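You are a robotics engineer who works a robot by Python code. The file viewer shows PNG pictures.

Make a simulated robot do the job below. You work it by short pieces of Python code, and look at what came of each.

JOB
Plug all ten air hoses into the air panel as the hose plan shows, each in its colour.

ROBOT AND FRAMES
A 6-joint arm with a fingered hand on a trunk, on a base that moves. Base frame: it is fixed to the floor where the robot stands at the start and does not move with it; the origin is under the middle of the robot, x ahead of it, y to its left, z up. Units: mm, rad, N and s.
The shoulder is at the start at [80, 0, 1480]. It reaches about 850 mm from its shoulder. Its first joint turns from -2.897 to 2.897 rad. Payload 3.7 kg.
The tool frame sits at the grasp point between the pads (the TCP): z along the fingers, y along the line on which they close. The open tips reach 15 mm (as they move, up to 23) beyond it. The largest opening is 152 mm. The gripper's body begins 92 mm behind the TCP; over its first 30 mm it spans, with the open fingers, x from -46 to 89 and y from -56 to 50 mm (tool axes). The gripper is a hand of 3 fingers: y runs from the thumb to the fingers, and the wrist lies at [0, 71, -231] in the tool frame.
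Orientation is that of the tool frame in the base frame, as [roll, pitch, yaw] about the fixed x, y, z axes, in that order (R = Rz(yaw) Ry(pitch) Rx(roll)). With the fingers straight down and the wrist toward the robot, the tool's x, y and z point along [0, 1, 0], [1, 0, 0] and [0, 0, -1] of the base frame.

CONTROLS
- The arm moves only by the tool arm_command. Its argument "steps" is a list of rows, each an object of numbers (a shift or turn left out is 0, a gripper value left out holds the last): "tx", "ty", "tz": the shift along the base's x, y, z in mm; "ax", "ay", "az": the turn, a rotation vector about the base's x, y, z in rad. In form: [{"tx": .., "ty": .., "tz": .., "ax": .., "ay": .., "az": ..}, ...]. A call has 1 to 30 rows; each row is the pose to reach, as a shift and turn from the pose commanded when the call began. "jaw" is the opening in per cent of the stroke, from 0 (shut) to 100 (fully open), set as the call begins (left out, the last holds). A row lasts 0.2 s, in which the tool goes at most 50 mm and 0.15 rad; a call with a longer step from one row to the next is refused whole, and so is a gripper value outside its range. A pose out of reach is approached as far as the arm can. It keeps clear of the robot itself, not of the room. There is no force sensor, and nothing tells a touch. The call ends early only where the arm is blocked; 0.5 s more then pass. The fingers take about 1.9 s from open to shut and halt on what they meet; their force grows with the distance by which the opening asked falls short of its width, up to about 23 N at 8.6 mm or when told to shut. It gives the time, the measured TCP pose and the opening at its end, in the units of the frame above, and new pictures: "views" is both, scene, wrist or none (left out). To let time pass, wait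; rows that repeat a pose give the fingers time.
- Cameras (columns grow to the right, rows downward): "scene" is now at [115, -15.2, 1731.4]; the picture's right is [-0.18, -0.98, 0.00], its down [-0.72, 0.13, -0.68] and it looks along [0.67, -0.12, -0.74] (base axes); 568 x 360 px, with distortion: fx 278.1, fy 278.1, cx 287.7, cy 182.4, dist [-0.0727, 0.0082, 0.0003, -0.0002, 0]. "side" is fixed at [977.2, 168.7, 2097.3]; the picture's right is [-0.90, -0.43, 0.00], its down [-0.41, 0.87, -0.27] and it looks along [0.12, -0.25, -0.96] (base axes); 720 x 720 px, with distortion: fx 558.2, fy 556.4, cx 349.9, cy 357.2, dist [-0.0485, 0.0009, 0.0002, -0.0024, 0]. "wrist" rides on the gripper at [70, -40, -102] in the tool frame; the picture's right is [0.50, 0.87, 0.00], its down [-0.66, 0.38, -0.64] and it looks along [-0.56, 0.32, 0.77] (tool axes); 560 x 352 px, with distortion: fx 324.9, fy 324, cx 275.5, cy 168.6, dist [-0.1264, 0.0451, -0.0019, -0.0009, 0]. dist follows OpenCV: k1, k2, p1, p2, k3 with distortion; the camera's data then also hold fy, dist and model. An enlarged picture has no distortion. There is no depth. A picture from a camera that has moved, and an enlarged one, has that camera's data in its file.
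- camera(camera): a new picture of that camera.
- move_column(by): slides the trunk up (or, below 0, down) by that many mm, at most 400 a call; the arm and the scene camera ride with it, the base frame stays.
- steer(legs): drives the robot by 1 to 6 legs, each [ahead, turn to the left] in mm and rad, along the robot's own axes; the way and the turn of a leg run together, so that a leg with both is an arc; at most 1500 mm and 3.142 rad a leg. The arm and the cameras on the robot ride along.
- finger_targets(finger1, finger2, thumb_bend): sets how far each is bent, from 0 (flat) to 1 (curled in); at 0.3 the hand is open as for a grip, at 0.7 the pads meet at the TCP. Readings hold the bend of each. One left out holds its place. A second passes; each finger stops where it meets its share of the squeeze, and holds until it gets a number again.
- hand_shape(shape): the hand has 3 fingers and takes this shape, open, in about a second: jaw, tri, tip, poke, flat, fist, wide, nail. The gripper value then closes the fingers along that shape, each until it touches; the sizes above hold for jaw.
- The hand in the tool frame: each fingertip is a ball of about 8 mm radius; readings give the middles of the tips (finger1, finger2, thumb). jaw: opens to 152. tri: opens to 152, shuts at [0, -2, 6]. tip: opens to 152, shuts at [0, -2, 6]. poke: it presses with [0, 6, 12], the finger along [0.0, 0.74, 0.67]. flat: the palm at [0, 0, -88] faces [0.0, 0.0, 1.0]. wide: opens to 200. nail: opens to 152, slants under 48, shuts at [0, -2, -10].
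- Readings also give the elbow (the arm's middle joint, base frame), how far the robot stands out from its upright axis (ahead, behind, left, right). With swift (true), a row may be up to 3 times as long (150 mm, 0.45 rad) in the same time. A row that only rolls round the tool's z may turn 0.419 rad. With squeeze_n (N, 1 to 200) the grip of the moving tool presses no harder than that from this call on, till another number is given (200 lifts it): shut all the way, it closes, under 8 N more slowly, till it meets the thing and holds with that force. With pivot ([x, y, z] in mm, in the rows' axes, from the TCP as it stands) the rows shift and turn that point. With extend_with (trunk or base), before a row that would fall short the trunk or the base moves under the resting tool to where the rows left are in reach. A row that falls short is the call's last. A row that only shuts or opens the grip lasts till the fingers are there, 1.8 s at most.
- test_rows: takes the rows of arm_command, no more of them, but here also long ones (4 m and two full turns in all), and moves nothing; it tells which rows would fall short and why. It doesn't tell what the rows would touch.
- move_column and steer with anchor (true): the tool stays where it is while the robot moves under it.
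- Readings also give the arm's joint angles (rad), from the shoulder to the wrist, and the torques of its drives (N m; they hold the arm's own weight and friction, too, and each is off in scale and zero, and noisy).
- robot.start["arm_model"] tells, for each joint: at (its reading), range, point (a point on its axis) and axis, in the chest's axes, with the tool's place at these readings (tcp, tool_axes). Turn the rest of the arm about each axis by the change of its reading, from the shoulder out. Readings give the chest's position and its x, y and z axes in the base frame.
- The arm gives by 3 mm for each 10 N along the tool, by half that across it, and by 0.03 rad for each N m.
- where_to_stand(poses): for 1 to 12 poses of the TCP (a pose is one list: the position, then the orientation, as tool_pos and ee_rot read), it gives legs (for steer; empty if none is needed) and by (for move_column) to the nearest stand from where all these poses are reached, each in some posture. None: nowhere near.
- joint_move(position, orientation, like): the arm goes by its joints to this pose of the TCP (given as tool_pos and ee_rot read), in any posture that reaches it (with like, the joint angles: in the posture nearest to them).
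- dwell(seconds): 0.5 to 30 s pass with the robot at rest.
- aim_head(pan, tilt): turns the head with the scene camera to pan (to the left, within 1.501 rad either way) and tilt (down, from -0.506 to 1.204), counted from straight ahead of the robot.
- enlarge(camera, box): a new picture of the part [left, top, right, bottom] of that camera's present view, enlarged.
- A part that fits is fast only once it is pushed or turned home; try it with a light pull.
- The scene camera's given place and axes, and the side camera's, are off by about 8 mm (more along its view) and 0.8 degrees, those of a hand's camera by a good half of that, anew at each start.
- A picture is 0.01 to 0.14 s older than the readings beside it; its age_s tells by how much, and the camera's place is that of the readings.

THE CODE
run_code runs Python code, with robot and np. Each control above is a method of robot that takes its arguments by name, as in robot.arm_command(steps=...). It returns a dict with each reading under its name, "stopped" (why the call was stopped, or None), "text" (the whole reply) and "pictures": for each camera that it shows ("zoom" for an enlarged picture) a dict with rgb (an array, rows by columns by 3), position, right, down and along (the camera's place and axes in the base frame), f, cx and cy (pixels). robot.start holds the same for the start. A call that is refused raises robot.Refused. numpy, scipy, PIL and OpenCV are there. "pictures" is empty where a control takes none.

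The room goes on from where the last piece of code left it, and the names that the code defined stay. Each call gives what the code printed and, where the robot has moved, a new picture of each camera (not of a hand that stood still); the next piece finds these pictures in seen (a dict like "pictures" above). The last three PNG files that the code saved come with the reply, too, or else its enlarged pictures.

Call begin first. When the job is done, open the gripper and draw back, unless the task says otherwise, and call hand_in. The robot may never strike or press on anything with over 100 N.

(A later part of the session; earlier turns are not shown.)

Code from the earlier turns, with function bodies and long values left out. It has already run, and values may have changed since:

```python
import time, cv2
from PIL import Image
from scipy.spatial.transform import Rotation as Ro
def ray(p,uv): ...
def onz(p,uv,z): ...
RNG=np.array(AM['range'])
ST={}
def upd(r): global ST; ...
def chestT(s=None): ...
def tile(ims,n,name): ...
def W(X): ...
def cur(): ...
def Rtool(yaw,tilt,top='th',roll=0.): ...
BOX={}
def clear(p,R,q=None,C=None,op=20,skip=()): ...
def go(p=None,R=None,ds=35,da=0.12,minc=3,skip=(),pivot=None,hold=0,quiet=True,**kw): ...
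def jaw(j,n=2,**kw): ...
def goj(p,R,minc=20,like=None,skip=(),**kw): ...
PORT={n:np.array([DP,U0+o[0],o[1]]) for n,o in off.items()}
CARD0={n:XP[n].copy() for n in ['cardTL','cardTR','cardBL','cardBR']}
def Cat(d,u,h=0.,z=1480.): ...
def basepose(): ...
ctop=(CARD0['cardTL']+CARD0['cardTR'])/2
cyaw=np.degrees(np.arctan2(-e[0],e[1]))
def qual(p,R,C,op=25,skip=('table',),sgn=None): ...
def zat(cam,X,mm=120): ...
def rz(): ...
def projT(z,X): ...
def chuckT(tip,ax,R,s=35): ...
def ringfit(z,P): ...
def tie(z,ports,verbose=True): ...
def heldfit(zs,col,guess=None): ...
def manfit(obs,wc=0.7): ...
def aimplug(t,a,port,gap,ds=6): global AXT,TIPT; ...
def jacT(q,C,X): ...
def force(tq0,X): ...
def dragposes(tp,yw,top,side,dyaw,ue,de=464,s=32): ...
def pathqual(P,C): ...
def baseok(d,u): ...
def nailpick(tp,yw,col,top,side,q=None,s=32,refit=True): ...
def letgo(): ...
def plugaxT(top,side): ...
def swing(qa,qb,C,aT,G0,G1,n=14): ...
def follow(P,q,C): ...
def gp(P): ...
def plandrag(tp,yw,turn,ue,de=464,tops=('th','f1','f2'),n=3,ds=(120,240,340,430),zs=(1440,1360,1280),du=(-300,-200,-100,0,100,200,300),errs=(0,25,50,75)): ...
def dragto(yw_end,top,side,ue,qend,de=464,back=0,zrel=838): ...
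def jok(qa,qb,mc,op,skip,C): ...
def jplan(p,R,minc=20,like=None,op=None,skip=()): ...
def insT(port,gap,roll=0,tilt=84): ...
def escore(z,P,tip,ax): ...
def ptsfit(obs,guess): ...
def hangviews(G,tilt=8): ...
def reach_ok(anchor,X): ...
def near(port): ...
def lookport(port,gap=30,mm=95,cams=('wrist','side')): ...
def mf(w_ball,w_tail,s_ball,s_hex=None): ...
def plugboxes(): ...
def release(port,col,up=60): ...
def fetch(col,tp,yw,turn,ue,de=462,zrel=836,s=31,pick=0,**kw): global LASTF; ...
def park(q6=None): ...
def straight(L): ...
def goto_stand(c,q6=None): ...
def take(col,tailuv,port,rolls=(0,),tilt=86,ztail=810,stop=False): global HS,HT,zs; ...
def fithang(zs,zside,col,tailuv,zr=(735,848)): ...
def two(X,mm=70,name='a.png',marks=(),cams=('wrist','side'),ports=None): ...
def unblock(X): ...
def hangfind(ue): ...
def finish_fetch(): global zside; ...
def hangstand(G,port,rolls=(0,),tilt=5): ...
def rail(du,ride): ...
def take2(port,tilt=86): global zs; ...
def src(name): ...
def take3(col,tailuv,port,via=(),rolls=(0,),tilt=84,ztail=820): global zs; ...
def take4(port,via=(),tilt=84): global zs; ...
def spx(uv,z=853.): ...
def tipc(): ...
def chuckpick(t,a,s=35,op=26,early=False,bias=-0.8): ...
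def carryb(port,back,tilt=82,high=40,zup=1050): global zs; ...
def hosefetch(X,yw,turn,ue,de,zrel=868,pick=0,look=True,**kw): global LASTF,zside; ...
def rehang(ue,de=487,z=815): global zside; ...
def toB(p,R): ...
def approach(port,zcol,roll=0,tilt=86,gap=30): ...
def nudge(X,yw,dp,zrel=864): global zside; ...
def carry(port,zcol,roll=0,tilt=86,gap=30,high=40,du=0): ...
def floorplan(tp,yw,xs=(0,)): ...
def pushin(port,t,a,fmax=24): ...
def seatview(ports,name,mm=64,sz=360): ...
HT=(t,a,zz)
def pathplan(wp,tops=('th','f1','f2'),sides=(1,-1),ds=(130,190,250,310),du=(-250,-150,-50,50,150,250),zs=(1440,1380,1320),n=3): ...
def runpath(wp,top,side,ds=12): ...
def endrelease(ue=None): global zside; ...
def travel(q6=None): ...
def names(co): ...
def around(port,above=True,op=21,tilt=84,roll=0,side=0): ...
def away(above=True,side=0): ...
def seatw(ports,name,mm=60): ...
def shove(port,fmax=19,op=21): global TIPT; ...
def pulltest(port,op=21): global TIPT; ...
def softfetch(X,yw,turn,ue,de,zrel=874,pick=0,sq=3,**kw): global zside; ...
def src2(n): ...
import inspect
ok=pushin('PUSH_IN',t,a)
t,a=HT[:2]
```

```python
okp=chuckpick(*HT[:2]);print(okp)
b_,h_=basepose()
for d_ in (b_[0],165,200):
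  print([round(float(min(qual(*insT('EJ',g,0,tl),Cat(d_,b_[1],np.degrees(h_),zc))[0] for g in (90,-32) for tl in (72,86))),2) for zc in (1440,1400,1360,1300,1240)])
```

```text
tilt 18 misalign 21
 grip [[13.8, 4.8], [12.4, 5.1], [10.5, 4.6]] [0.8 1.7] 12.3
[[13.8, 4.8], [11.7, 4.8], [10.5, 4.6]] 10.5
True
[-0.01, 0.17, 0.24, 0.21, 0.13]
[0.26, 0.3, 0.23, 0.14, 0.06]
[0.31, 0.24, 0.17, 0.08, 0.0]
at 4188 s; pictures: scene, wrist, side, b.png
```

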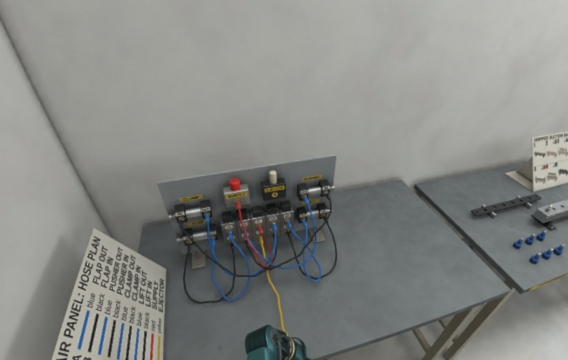

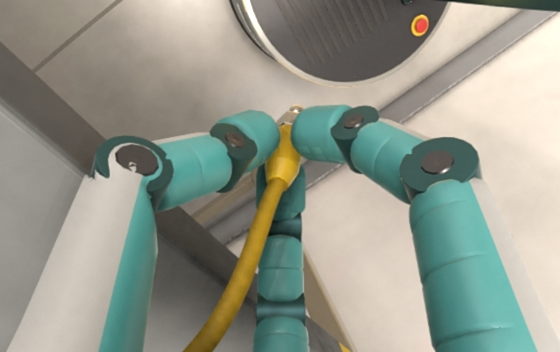

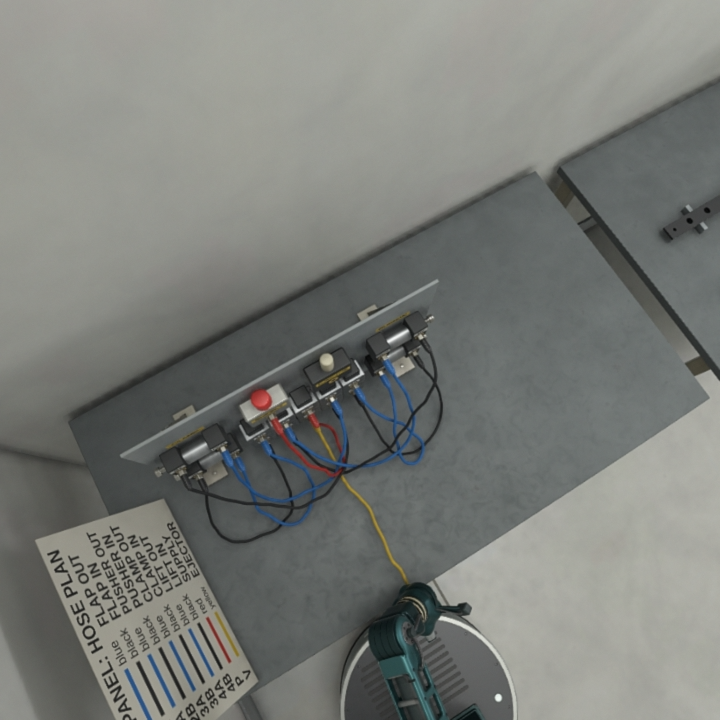

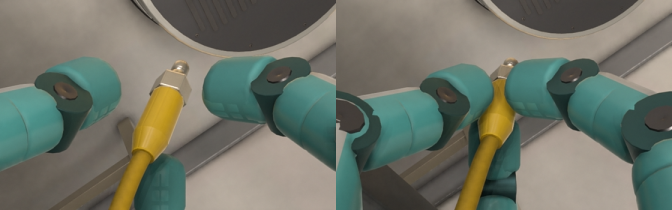

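```python
p0_=cur()[0];Rv=Rtool(180,3,'f1')
go([485,p0_[1],870],Rtool(180,10,'f1'),ds=12,da=0.06,minc=0)
go([505,p0_[1],910],Rv,ds=14,da=0.06,minc=0);go([540,p0_[1]-10,965],Rv,ds=16)
R_=Rtool(0,72,'f1');goj(np.array([670,620,1075.]),R_,ds=22,da=0.1);print(rz())
go([740,605,1135],R_,ds=14);print(rz())
r=upd(robot.steer(legs=[[30,0]],anchor=True));print(r['stopped'],basepose(),rz(),cur()[0])
approach('EJ',1390,0,76,30);zs=lookport('EJ')
```

```text
[[13.6, 4.7], [11.7, 4.8], [10.5, 4.6]]
[[13.6, 4.7], [11.7, 4.8], [10.5, 4.6]]
None (array([ 158.047,  768.267, 1440.8  ]), np.float64(0.005935364159824892)) [[13.6, 4.7], [11.7, 4.8], [10.5, 4.6]] [ 739.038  604.401 1134.3  ]
[[11.6, 5.3], [12.8, 5.1], [10.5, 4.6]] [ 0.513  0.628  0.     1.428  0.946 -1.522  0.347]
wrist [('EJ', np.float64(1.0))] [-0.3 -0.4 -0.4]
side [('EJ', np.float64(0.91))] [0.5 0.8 0. ]
at 4211 s; pictures: scene, wrist, side, a.png
```

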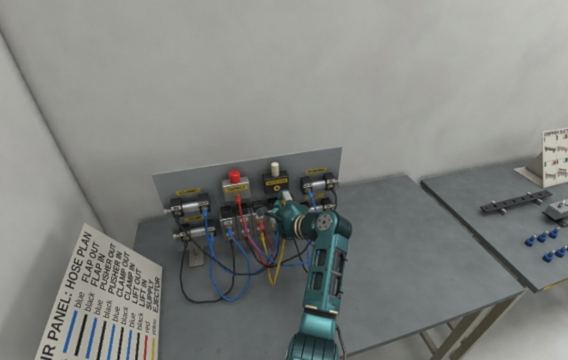

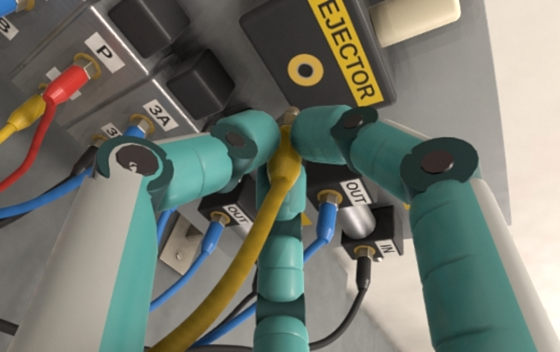

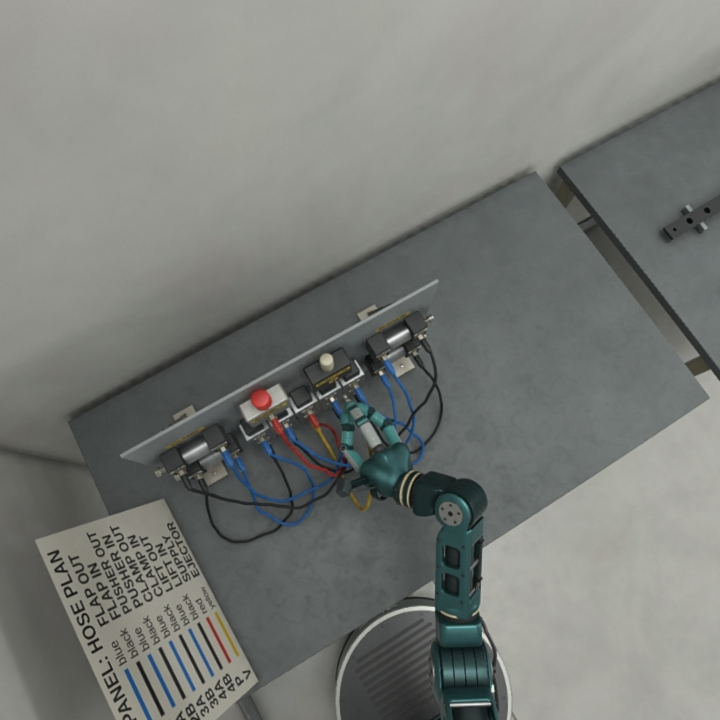

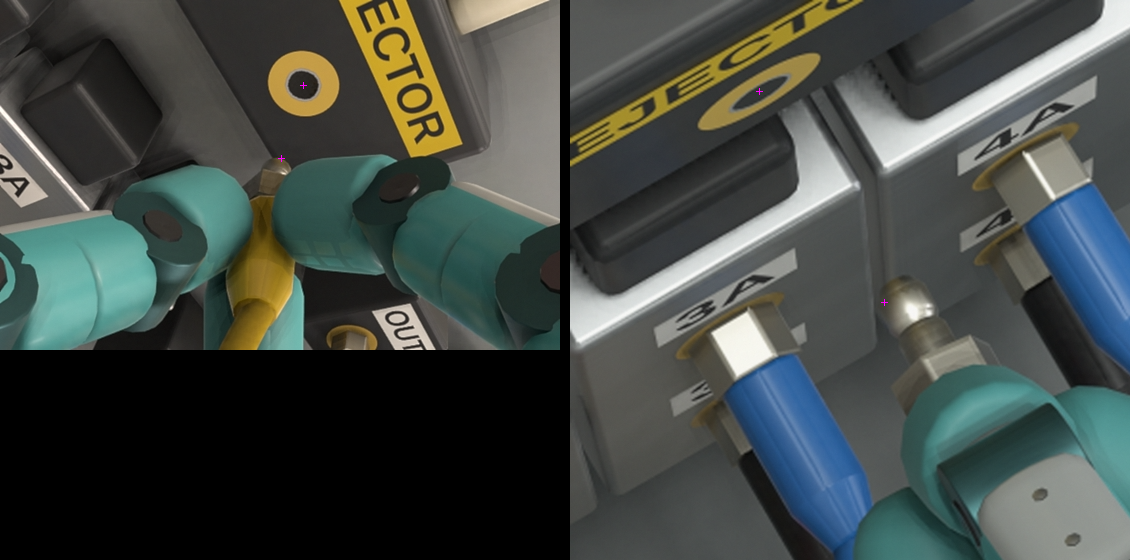

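```python
t,a=mf((278,171),(252,314),(908,303),(937,356))
p0_,R0_=cur();k_=np.cross(a,[1.,0,0]);Rn_=Ro.from_rotvec(k_/np.linalg.norm(k_)*np.arccos(a[0])).as_matrix()@R0_;TT_=R0_.T@(t-p0_)
print([round(float(qual(PORT['EJ']+[g,0,0]-Rn_@TT_,Rn_,chestT())[0]),2) for g in (-6,15,35,45)])
```

```text
tip [ 912.6  593.7 1133.1] dir [-1.1 -5.4] s 37.1 off [-0.1  1.4 -1.2] rel tool 8.5 res [-0.   0.1 -0.6 -0.7 -0.  -0.1  0.5  0.7]
[0.45, 0.42, 0.34, 0.29]
at 4211 s; pictures: none, as the robot has not moved
```

```python
ok=pushin('EJ',t,a);print(ok,rz())
if ok: release('EJ','yellow');park(0)
else: zs=lookport('EJ',gap=5)
```

```text
push [(-0.1, -1), (4.1, 3), (4.1, 3), (6.0, 4), (8.9, 4), (10.2, 6), (11.3, 10), (11.2, 12), (12.6, 17), (15.9, 12), (16.1, 15), (16.4, 21), (17.3, 27)] lat [-0.7 -0.2] [-1.4 -1.3]
pull [(16.8, 6), (16.5, 2), (15.5, -6), (15.2, -7)]
again [(15.8, 2), (15.8, 7), (16.2, 11), (16.4, 14), (16.8, 17), (17.0, 20), (16.8, 12)]
True [[12.6, 4.4], [12.2, 5.9], [9.1, 3.9]]
at 4243 s; pictures: scene, wrist, side, c.png
```

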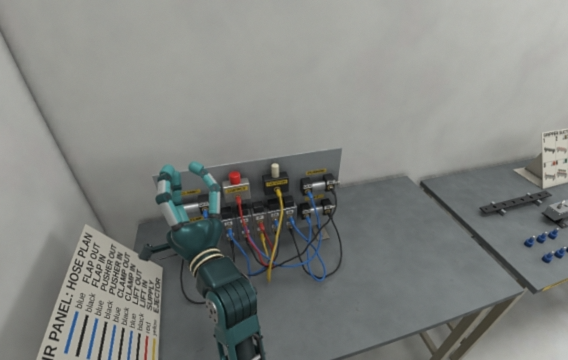

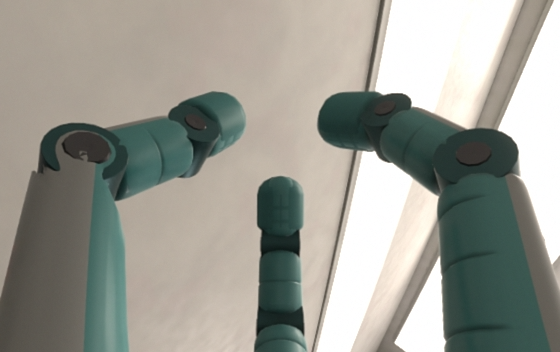

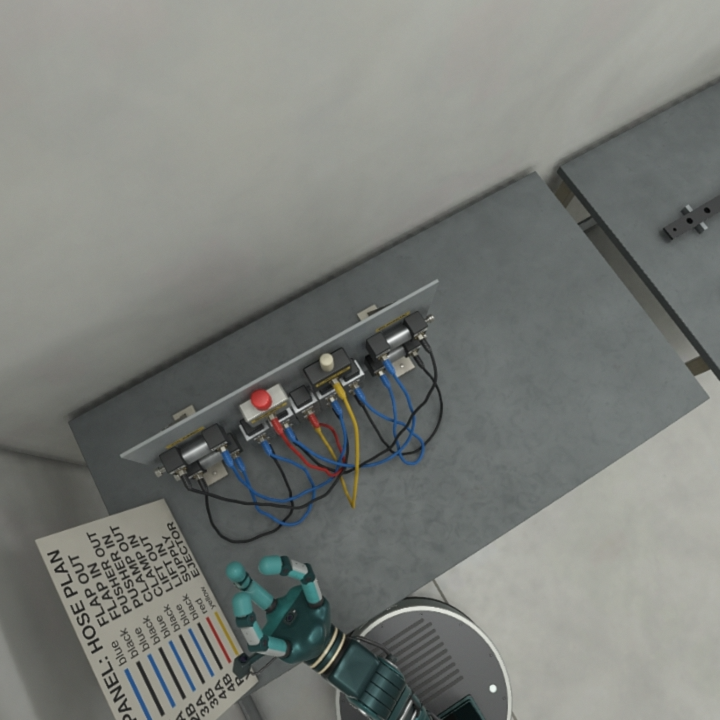

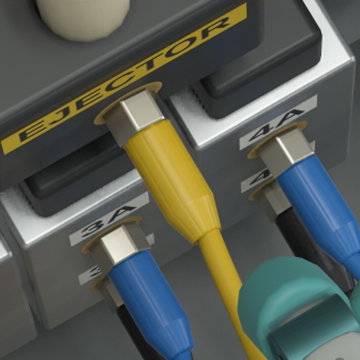

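```python
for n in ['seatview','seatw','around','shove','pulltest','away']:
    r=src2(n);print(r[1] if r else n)
seatview(['1A','2A','P','3A','4A','SUP'],'a.png');seatview(['1B','2B','V','3B','4B','EJ'],'b.png');seatview(['FLAP_OUT','FLAP_IN','CLAMP_OUT','CLAMP_IN','LIFT_OUT','LIFT_IN','PUSH_OUT','PUSH_IN'],'c.png')
```

```text
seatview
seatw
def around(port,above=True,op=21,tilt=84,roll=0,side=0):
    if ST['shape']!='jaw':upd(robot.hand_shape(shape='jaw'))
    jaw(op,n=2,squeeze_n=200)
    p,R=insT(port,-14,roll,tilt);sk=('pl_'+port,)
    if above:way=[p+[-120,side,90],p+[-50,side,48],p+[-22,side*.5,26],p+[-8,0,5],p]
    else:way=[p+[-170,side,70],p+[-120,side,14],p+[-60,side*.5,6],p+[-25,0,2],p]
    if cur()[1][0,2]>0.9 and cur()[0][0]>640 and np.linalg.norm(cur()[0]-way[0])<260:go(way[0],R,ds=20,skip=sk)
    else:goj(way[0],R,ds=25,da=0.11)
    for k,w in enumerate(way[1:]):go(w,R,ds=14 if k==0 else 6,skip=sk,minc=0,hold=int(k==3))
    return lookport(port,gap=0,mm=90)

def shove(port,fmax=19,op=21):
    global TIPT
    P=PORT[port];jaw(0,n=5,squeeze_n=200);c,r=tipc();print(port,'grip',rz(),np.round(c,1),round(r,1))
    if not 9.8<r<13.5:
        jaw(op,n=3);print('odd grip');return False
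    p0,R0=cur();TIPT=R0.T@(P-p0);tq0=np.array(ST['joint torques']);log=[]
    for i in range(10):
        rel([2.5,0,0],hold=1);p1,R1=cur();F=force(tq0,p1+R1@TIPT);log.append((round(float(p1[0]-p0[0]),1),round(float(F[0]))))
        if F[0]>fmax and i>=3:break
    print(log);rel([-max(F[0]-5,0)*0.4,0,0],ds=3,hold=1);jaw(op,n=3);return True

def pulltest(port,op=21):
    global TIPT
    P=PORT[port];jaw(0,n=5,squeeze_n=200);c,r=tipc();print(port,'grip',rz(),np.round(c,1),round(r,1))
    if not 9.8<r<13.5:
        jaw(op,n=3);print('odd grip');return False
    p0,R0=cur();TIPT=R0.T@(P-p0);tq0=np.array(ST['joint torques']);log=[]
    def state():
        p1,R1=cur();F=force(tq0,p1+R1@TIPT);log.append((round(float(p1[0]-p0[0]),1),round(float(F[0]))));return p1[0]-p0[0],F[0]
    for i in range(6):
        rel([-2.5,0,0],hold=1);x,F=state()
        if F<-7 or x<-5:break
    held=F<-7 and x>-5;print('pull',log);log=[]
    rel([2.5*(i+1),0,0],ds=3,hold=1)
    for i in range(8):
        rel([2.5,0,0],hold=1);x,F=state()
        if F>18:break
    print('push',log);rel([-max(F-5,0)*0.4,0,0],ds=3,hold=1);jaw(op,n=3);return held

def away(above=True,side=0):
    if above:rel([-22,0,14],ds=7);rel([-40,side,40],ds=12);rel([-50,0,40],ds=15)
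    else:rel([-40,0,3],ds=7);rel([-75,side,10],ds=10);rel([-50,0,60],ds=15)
at 4243 s; pictures: a.png, b.png, c.png
```

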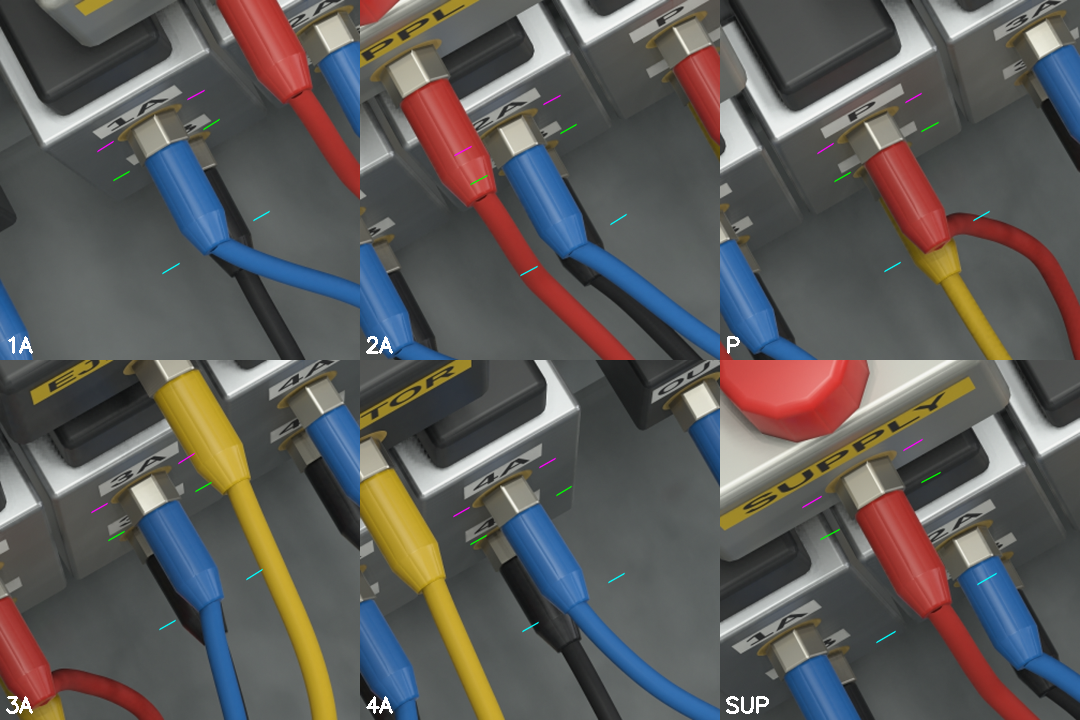

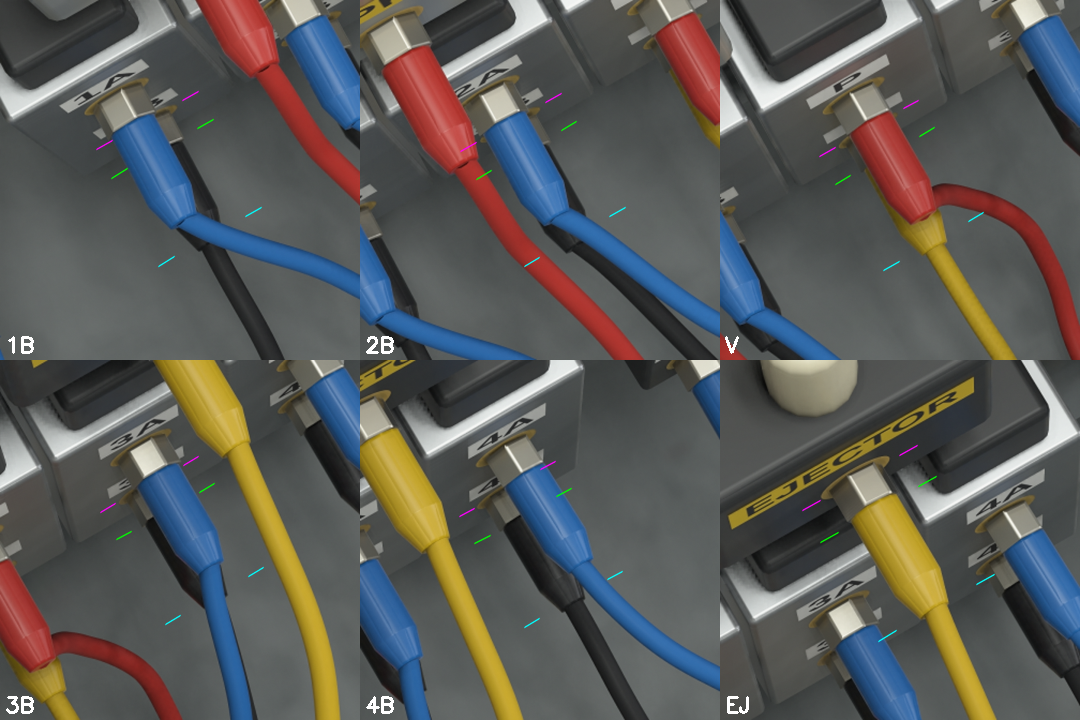

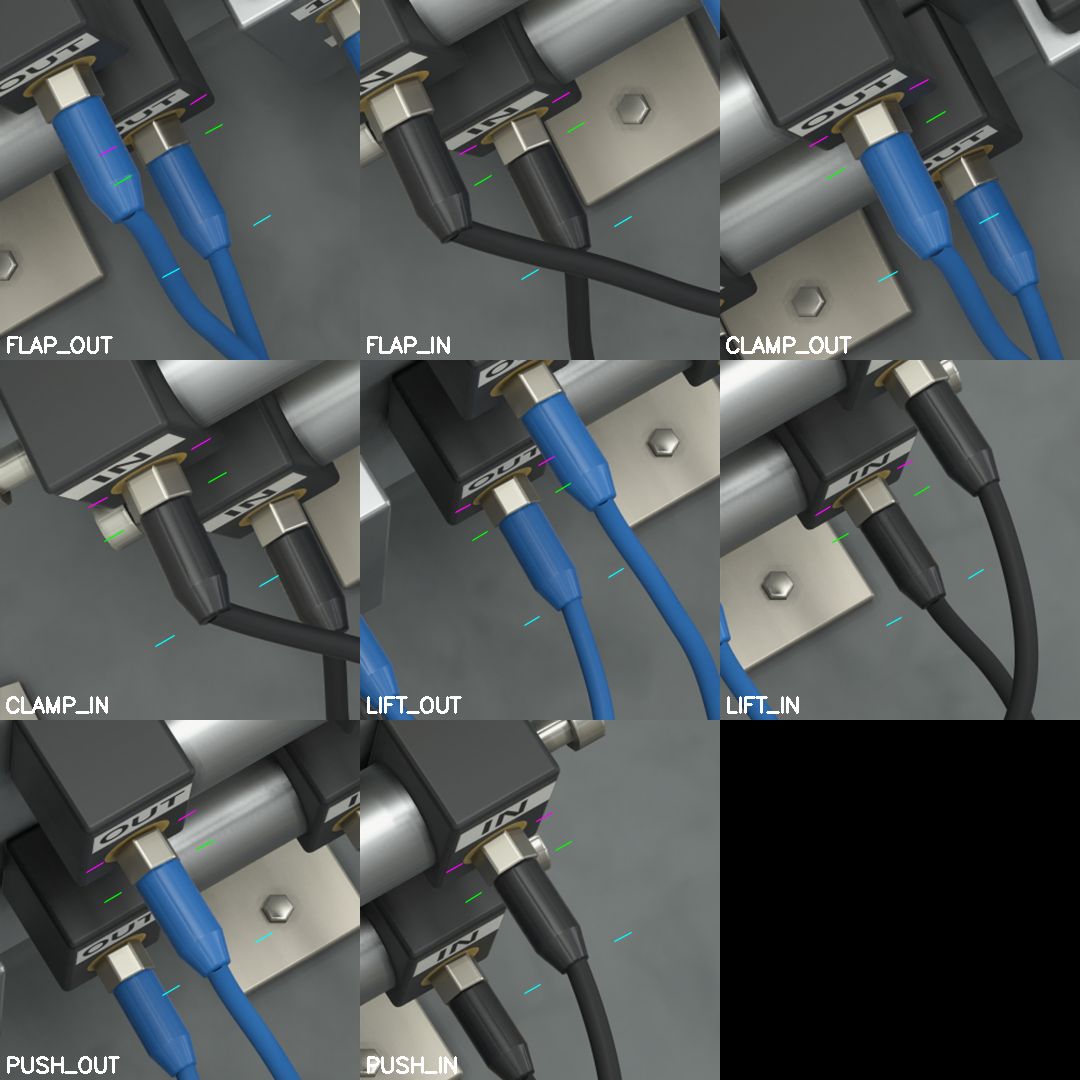

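```python
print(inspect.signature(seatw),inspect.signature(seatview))
import dis
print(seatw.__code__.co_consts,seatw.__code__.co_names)
z1=zat('side',PORT['2B']-[22,0,0],60);z2=zat('side',PORT['V']-[22,0,0],60)
z3=zat('scene',PORT['V']-[15,0,-20],280)
Image.fromarray(z3['rgb']).save('a.png');print(z3['rgb'].shape)
```

```text
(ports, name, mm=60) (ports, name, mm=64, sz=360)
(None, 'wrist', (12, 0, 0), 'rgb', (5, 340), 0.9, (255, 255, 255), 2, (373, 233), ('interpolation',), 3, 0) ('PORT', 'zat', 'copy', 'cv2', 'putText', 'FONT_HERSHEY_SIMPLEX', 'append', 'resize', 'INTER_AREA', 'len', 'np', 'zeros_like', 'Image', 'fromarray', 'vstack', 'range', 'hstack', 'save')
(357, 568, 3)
at 4243 s; pictures: a.png
```

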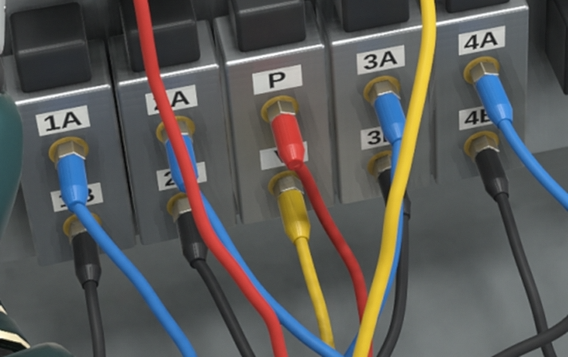

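```python
seatview(['1B','2B','V','3B','4B','2A'],'a.png',mm=52,sz=480)
zz_=[zat('scene',PORT[p_]-[14,0,0],62) for p_ in ['1B','2B','V','3B','4B','2A']]
tile([cv2.resize(w['rgb'],(480,302),interpolation=cv2.INTER_CUBIC) for w in zz_],3,'b.png')
```

```text
at 4243 s; pictures: a.png, b.png
```

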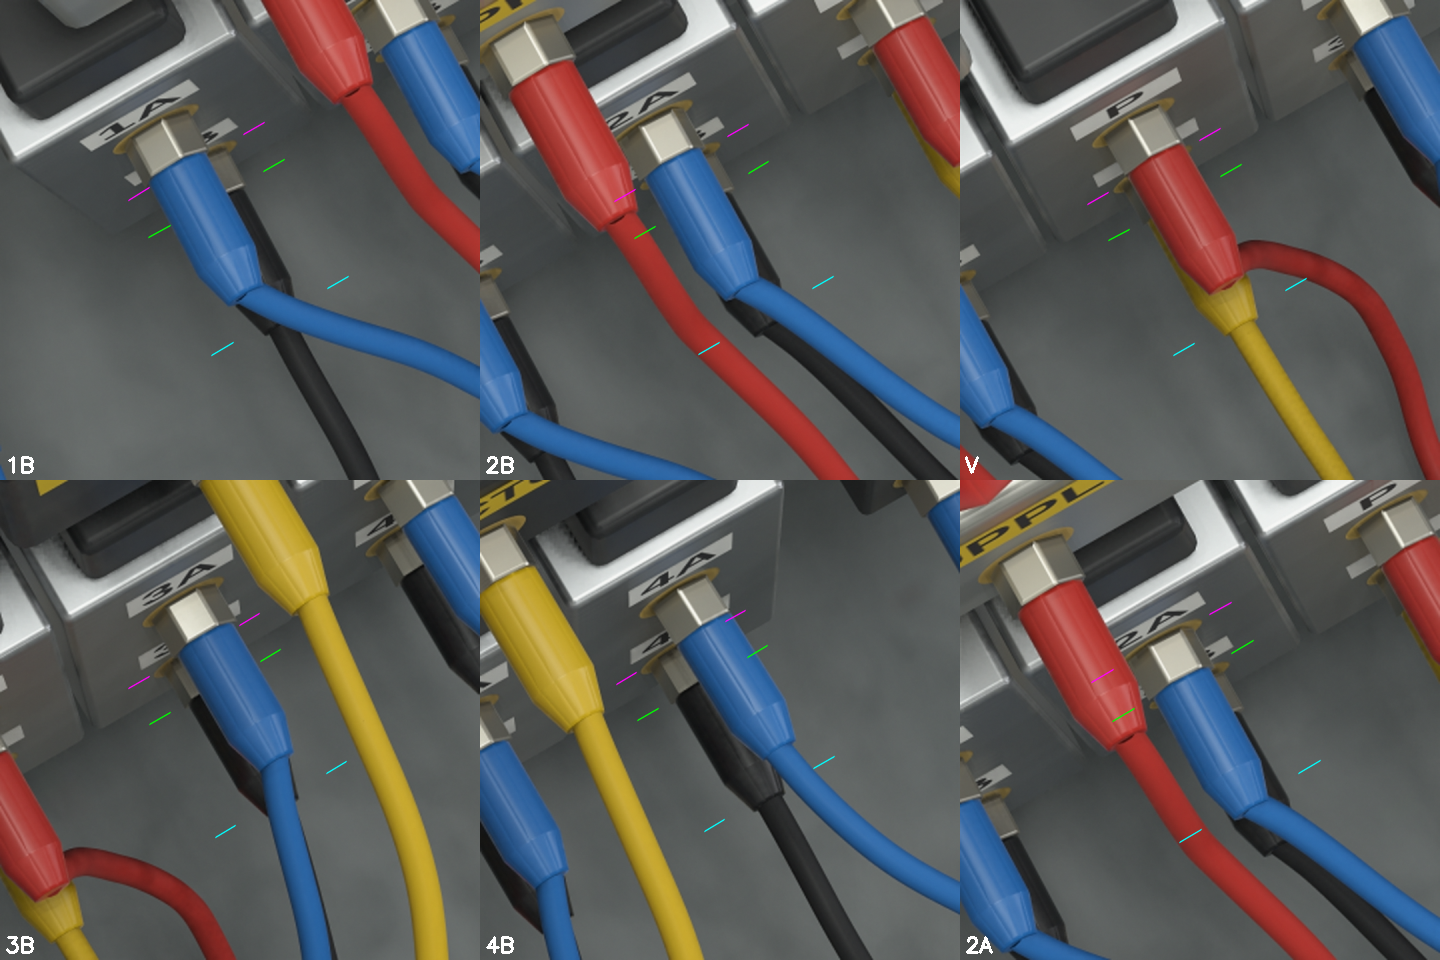

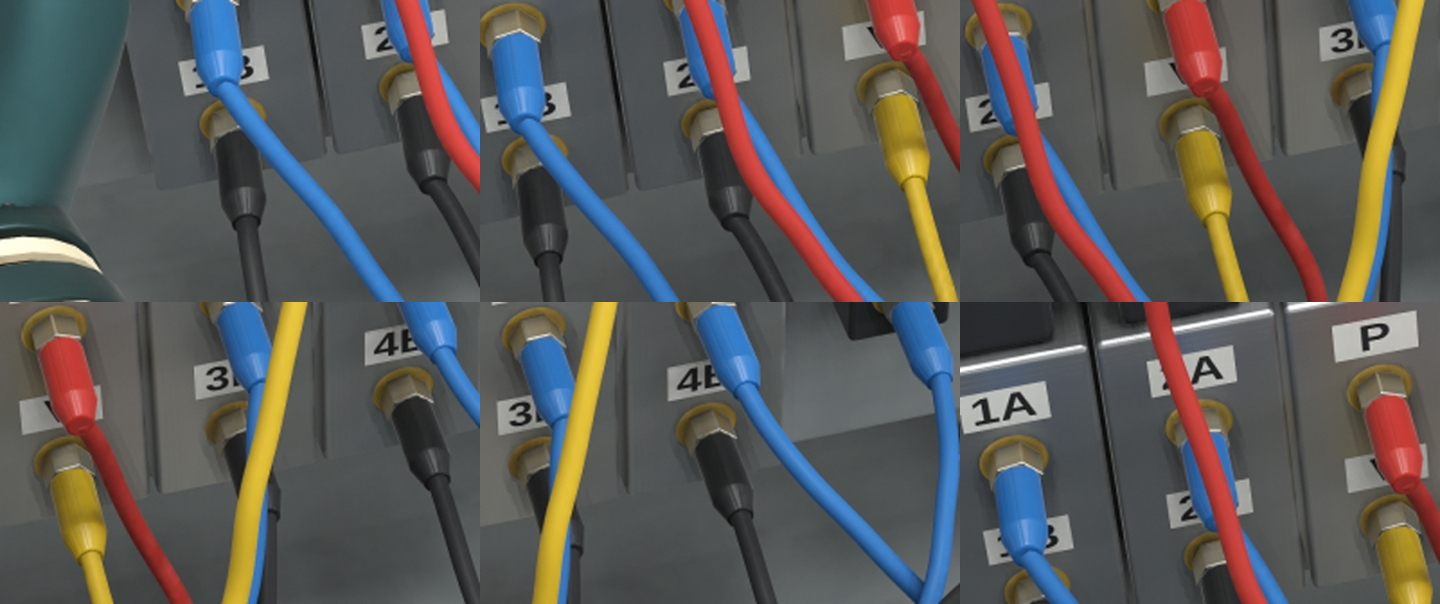

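```python
unblock(np.array([850,660,1000.]))
zS=robot.enlarge(camera='side',box=[160,290,460,590])['pictures']['zoom'];Image.fromarray(zS['rgb']).save('a.png')
zC=robot.enlarge(camera='scene',box=[140,145,370,305])['pictures']['zoom'];Image.fromarray(cv2.resize(zC['rgb'],None,fx=1.6,fy=1.6,interpolation=cv2.INTER_CUBIC)).save('b.png')
zK=robot.enlarge(camera='side',box=[30,480,270,720])['pictures']['zoom'];Image.fromarray(zK['rgb']).rotate(-65,expand=True).resize((700,700)).save('c.png')
print(cur()[0],basepose(),{k:v for k,v in ST.items() if 'stand' in k or 'elbow' in k or 'out' in k})
```

```text
[ 719.7    826.686 1386.9  ] (array([ 159.905,  768.19 , 1396.2  ]), np.float64(0.005935377545657887)) {'elbow': [715.2, 446.4, 1070.6], "joints allow a turn about the tool's z of": [2.269, -3.142], 'stands out': [592.0, 268.0, 304.0, 304.0]}
at 4243 s; pictures: a.png, b.png, c.png
```

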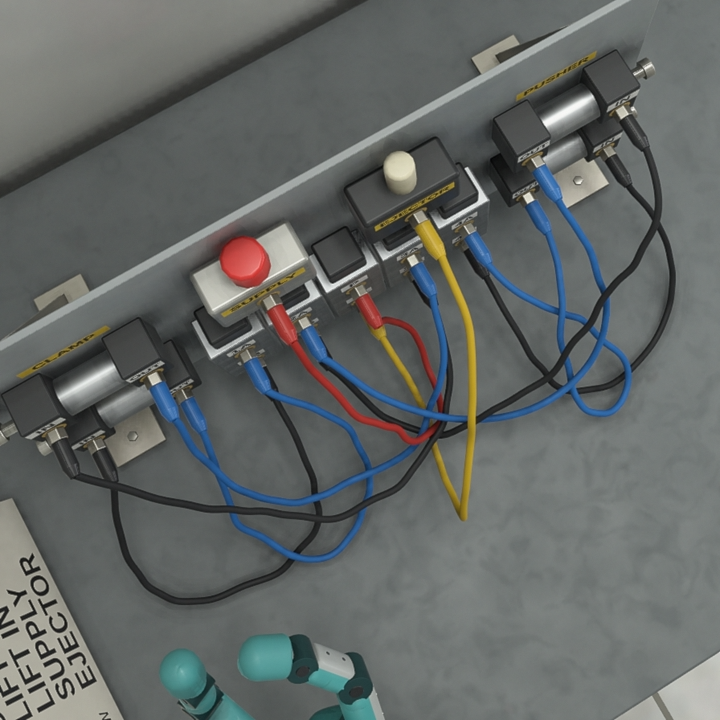

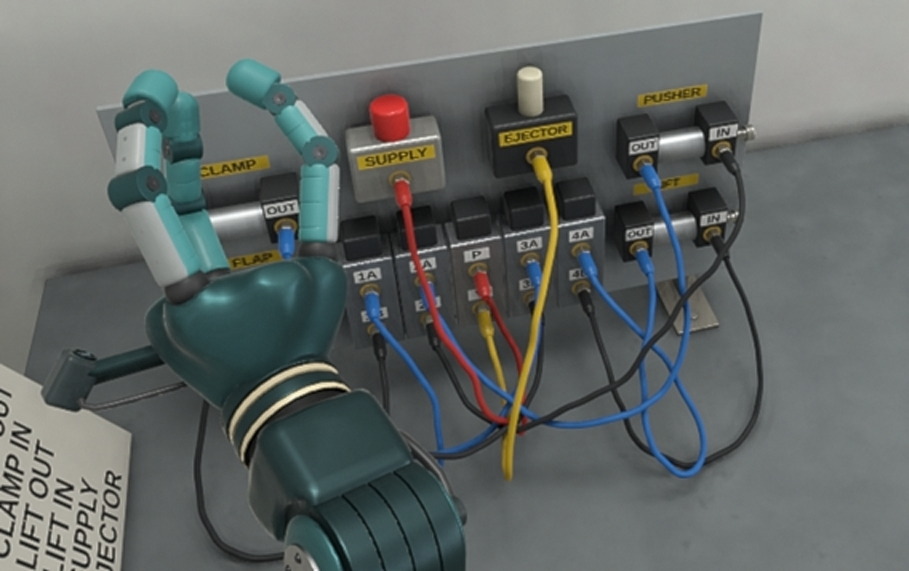

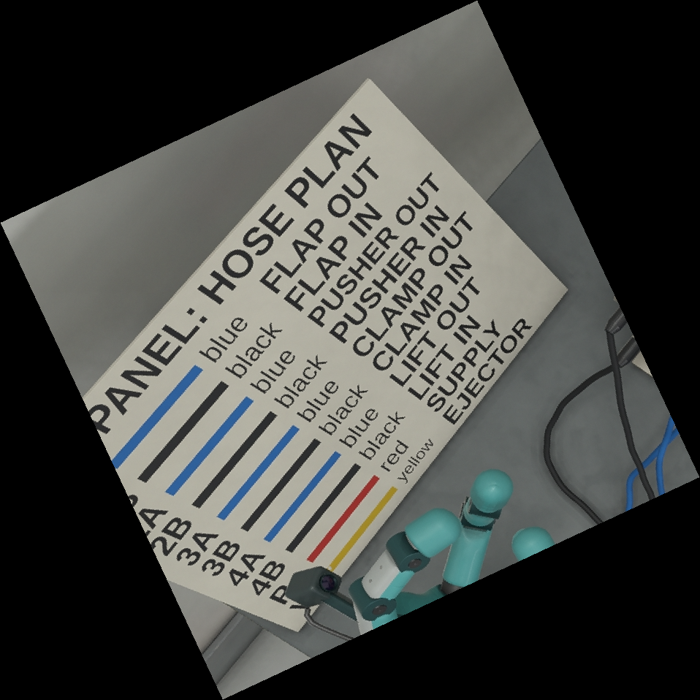

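```python
def tri2(z1,uv1,z2,uv2):
    o1,v1=ray(z1,uv1);o2,v2=ray(z2,uv2)
    A=np.c_[v1,-v2];s=np.linalg.lstsq(A,o2-o1,rcond=None)[0];X1=o1+v1*s[0];X2=o2+v2*s[1]
    return np.round(W((X1+X2)/2)),round(float(np.linalg.norm(X1-X2)),1)
print('yellow',tri2(zS,(464,519),zC,(509/1.6,478/1.6)))
print('red',tri2(zS,(425,441),zC,(515/1.6,430/1.6)))
print('lift blue',tri2(zS,(603,414),zC,(690/1.6,474/1.6)))
for nm,uv in [('blue flap',(315,560)),('black flap',(190,602)),('black flap2',(130,560)),('black lift',(590,390))]:print(nm,np.round(W(onz(zS,uv,854))))
for uv,z_ in [((30+ 0,0),0)]:pass
zc1=zat('side',np.array([961,1018,855.]),120);zc2=zat('side',np.array([960,1169,1112.]),120);zc3=zat('side',np.array([541,1011,855.]),120)
ims=[]
for z_,X in ((zc1,[961,1018,855.]),(zc2,[960,1169,1112.]),(zc3,[541,1011,855.])):
    im=z_['rgb'].copy();u_=projT(z_,np.array([X]))[0];cv2.drawMarker(im,(int(u_[0]),int(u_[1])),(255,0,255),cv2.MARKER_CROSS,20,2);ims.append(cv2.resize(im,(360,360)))
Image.fromarray(np.hstack(ims)).save('a.png')
print(CARD0,ctop,cyaw);print({k:(np.round(v[0]),np.round(v[1])) for k,v in BOX.items() if not k.startswith('pl_')})
```

```text
yellow (array([723., 675., 996.]), 4.1)
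red (array([794., 663., 959.]), 10.0)
lift blue (array([737., 519., 921.]), 6.4)
blue flap [761. 805. 854.]
black flap [787. 919. 854.]
black flap2 [846. 949. 854.]
black lift [764. 511. 854.]
{'cardTL': array([ 778.264,  996.67 , 1114.214]), 'cardTR': array([ 868.677,  585.967, 1111.175]), 'cardBL': array([629.798, 963.913, 855.94 ]), 'cardBR': array([719.313, 554.154, 855.217])} [ 823.471  791.318 1112.695] 12.415059808319693
{'table': (array([877., 490., 832.]), array([345., 646.,  18.])), 'table2': (array([ 845., -860.,  820.]), array([365., 640.,  30.])), 'panel': (array([ 984.,  659., 1072.]), array([  4., 291., 156.])), 'parts': (array([ 962.,  658., 1074.]), array([ 19., 284., 142.])), 'wallL': (array([   0., 1331., 1500.]), array([3000.,   69., 1500.])), 'wallB': (array([1316.,    0., 1500.]), array([  84., 3000., 1500.])), 'card': (array([ 751., 1090.,  984.]), array([213., 152.,   4.])), 'cardfoot': (array([ 752., 1108.,  875.]), array([218., 102.,  25.]))}
at 4243 s; pictures: a.png
```

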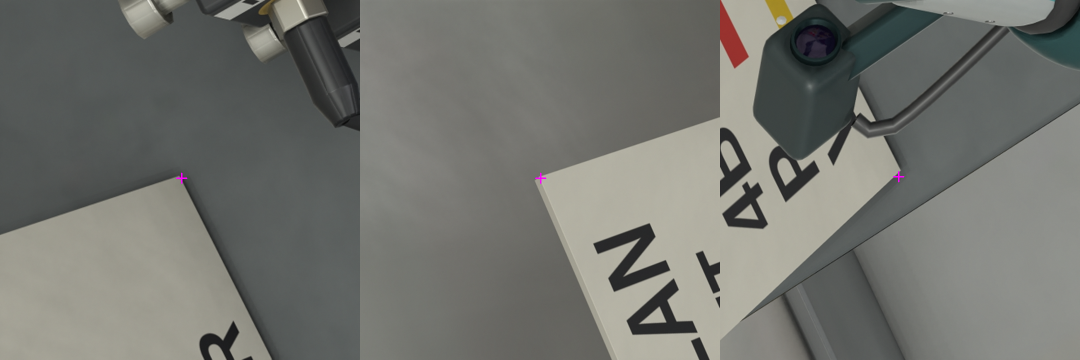

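```python
CP=[((750,1150,1180),91),((750,1150,1096),91),((751,1030,1130),91),((751,1030,1165),91),((600,1040,1170),85),((530,1030,1175),50),((515,1000,1175),15),((540,850,1170),2),((568,765,1150),0),((568,765,1128),0),((688,765,1097),0),((688,765,1180),0)]
for st_ in [(156,856,0,1480),(100,856,0,1480),(60,856,0,1480),(100,856,0,1540),(130,856,0,1560),(60,856,15,1500),(100,856,15,1540)]:
    C_=Cat(*st_);print(st_,[round(float(qual(np.array(p_,float),Rtool(y_,0,'th'),C_)[0]),2) for p_,y_ in CP])
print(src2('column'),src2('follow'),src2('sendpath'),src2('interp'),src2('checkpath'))
```

```text
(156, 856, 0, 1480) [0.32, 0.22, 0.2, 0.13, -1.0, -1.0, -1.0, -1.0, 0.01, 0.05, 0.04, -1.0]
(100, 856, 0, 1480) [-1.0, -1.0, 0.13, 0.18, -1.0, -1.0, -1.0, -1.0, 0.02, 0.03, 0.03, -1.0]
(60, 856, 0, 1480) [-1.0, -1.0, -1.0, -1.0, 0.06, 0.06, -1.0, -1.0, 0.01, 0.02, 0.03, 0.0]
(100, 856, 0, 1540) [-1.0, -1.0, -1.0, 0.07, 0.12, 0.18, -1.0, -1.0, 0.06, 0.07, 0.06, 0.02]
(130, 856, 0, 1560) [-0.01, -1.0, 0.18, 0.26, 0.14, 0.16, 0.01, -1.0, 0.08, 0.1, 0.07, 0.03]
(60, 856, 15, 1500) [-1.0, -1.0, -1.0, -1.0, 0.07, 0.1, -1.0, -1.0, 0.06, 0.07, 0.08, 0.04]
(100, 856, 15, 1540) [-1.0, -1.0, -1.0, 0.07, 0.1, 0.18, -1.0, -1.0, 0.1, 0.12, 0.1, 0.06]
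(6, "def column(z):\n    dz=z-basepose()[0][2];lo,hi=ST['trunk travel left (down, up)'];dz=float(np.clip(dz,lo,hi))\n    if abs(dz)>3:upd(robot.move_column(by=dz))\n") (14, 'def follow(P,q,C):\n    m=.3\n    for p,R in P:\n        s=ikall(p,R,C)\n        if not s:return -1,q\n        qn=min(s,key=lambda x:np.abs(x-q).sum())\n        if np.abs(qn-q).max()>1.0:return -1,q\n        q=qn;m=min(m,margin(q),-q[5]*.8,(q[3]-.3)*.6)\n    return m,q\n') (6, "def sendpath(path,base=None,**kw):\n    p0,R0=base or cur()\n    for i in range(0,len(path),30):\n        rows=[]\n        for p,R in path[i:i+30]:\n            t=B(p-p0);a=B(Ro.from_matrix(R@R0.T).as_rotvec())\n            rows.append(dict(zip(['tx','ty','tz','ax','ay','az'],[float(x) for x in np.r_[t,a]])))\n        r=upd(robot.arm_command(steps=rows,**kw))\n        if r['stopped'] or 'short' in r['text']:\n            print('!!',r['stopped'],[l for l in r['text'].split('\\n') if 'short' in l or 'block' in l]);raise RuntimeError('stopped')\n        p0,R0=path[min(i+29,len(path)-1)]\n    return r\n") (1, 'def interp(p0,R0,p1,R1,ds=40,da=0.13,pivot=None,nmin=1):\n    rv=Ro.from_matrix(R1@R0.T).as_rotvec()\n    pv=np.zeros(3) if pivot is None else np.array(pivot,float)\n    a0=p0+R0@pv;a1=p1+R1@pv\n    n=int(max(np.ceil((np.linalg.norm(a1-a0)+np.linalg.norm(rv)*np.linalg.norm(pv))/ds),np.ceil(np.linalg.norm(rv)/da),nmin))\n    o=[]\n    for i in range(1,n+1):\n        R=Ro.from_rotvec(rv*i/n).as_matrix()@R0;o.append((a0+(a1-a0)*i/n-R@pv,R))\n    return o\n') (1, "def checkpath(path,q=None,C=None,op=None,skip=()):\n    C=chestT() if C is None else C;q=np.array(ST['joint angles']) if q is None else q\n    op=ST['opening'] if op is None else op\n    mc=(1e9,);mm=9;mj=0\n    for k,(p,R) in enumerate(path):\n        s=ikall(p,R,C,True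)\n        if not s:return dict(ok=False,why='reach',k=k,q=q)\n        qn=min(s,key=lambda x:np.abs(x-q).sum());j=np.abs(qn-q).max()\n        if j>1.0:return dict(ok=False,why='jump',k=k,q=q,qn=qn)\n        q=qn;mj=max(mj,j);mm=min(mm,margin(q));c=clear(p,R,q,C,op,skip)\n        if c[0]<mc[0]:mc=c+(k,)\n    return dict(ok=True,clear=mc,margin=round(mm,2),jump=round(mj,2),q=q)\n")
at 4243 s; pictures: none, as the robot has not moved
```

```python
print(ST['trunk travel left (down, up)'],basepose())
for p_,y_ in [CP[1],CP[5],CP[6],CP[7],CP[9],CP[10]]:
    q_=qual(np.array(p_,float),Rtool(y_,0,'th'),Cat(130,856,0,1560));print(p_,y_,np.round(q_[0],2),None if q_[1] is None else np.round(q_[1],2))
print(RNG)
for st_ in [(156,856,0,1520),(156,856,15,1520),(170,856,25,1540),(60,856,25,1560),(0,856,25,1540),(-40,856,20,1520),(0,856,40,1540),(0,760,30,1540),(60,700,30,1540),(60,856,25,1620)]:
    C_=Cat(*st_);print(st_,[round(float(qual(np.array(p_,float),Rtool(y_,0,'th'),C_)[0]),2) for p_,y_ in CP])
```

```text
[-759.0, 81.0] (array([ 159.905,  768.19 , 1396.2  ]), np.float64(0.005935377545657887))
(750, 1150, 1096) 91 -1 None
(530, 1030, 1175) 50 0.16 [-0.41  0.2   0.    2.23  0.3  -1.77  2.84]
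(515, 1000, 1175) 15 0.01 [-0.49  0.12  0.    2.34 -0.15 -1.77 -3.  ]
(540, 850, 1170) 2 -1 None
(568, 765, 1128) 0 0.1 [ 0.31  0.11  0.    2.12  0.2  -1.56  2.9 ]
(688, 765, 1097) 0 0.07 [ 0.22  0.39  0.    1.58  0.15 -1.29  2.93]
[[-2.862  2.862]
 [-0.9    2.164]
 [ 0.     0.   ]
 [ 0.035  2.566]
 [-2.862  2.862]
 [-2.007  0.96 ]
 [-3.002  3.002]]
(156, 856, 0, 1520) [0.28, 0.12, 0.29, 0.21, 0.01, 0.06, -1.0, -1.0, 0.06, 0.08, 0.06, 0.02]
(156, 856, 15, 1520) [0.31, 0.17, 0.26, 0.18, -1.0, 0.04, -1.0, -1.0, 0.1, 0.13, 0.1, 0.05]
(170, 856, 25, 1540) [0.36, 0.21, 0.26, 0.18, -1.0, 0.1, -1.0, -1.0, 0.16, 0.19, 0.14, 0.09]
(60, 856, 25, 1560) [-1.0, -1.0, -1.0, -1.0, 0.19, 0.28, -1.0, -1.0, 0.12, 0.14, 0.14, 0.09]
(0, 856, 25, 1540) [-1.0, -1.0, -1.0, -1.0, 0.28, 0.32, -1.0, -1.0, 0.1, 0.11, 0.08, 0.09]
(-40, 856, 20, 1520) [-1.0, -1.0, -1.0, -1.0, 0.25, 0.35, -1.0, -1.0, 0.07, 0.08, -1.0, -0.01]
(0, 856, 40, 1540) [-1.0, -1.0, -1.0, -1.0, 0.29, 0.32, -1.0, -1.0, 0.13, 0.14, -1.0, 0.14]
(0, 760, 30, 1540) [-1.0, -1.0, -1.0, -1.0, 0.3, 0.23, 0.0, -1.0, -1.0, -1.0, -1.0, -1.0]
(60, 700, 30, 1540) [-1.0, -1.0, -1.0, -1.0, 0.42, 0.08, 0.14, 0.05, -1.0, -1.0, -1.0, -1.0]
(60, 856, 25, 1620) [-1.0, -1.0, -1.0, -1.0, 0.34, 0.39, -1.0, -1.0, 0.17, 0.19, 0.2, 0.12]
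at 4243 s; pictures: none, as the robot has not moved
```

```python
CP2=[((615,1034,1170),91),((520,1020,1170),60),((490,950,1170),35),((490,850,1170),14),((520,780,1170),5),((573,767,1150),5),((573,767,1132),5),((690,777,1097),5),((690,777,1170),5)]
for st_ in [(20,856,0,1477),(40,856,0,1477),(0,856,0,1477)]:
    C_=Cat(*st_);print(st_,[round(float(qual(np.array(p_,float),Rtool(y_,0,'th'),C_)[0]),2) for p_,y_ in CP2])
goto_stand((156,856,0,1477),2.2)
if ST['shape']!='jaw':upd(robot.hand_shape(shape='jaw'))
jaw(34,n=2,squeeze_n=200)
Rc=Rtool(91,0,'th');goj(np.array([750,1140,1190.]),Rc,ds=22,da=0.1);print(np.array(ST['joint angles']),basepose())
zw=zat('wrist',np.array([750,1166,1112.]),300);im=zw['rgb'].copy()
for X in ([750,1166,1112.],[700,1165,1112.],[800,1167,1112.]):
    u_=projT(zw,np.array([X]))[0];cv2.drawMarker(im,(int(u_[0]),int(u_[1])),(255,0,255),cv2.MARKER_CROSS,12,1)
Image.fromarray(im).save('a.png')
```

```text
(20, 856, 0, 1477) [0.12, 0.08, 0.02, 0.01, 0.03, 0.07, 0.09, 0.1, 0.07]
(40, 856, 0, 1477) [0.07, 0.04, -1.0, -1.0, 0.03, 0.07, 0.08, 0.1, 0.07]
(0, 856, 0, 1477) [0.18, 0.12, 0.06, 0.02, 0.04, 0.08, 0.09, 0.11, 0.08]
base [ 160.  856. 1442.] -1.3
[-0.419  1.023  0.     1.049  0.648 -1.73   2.175] (array([ 157.793,  856.158, 1474.8  ]), np.float64(-0.02327244216765825))
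at 4265 s; pictures: scene, wrist, side, a.png
```

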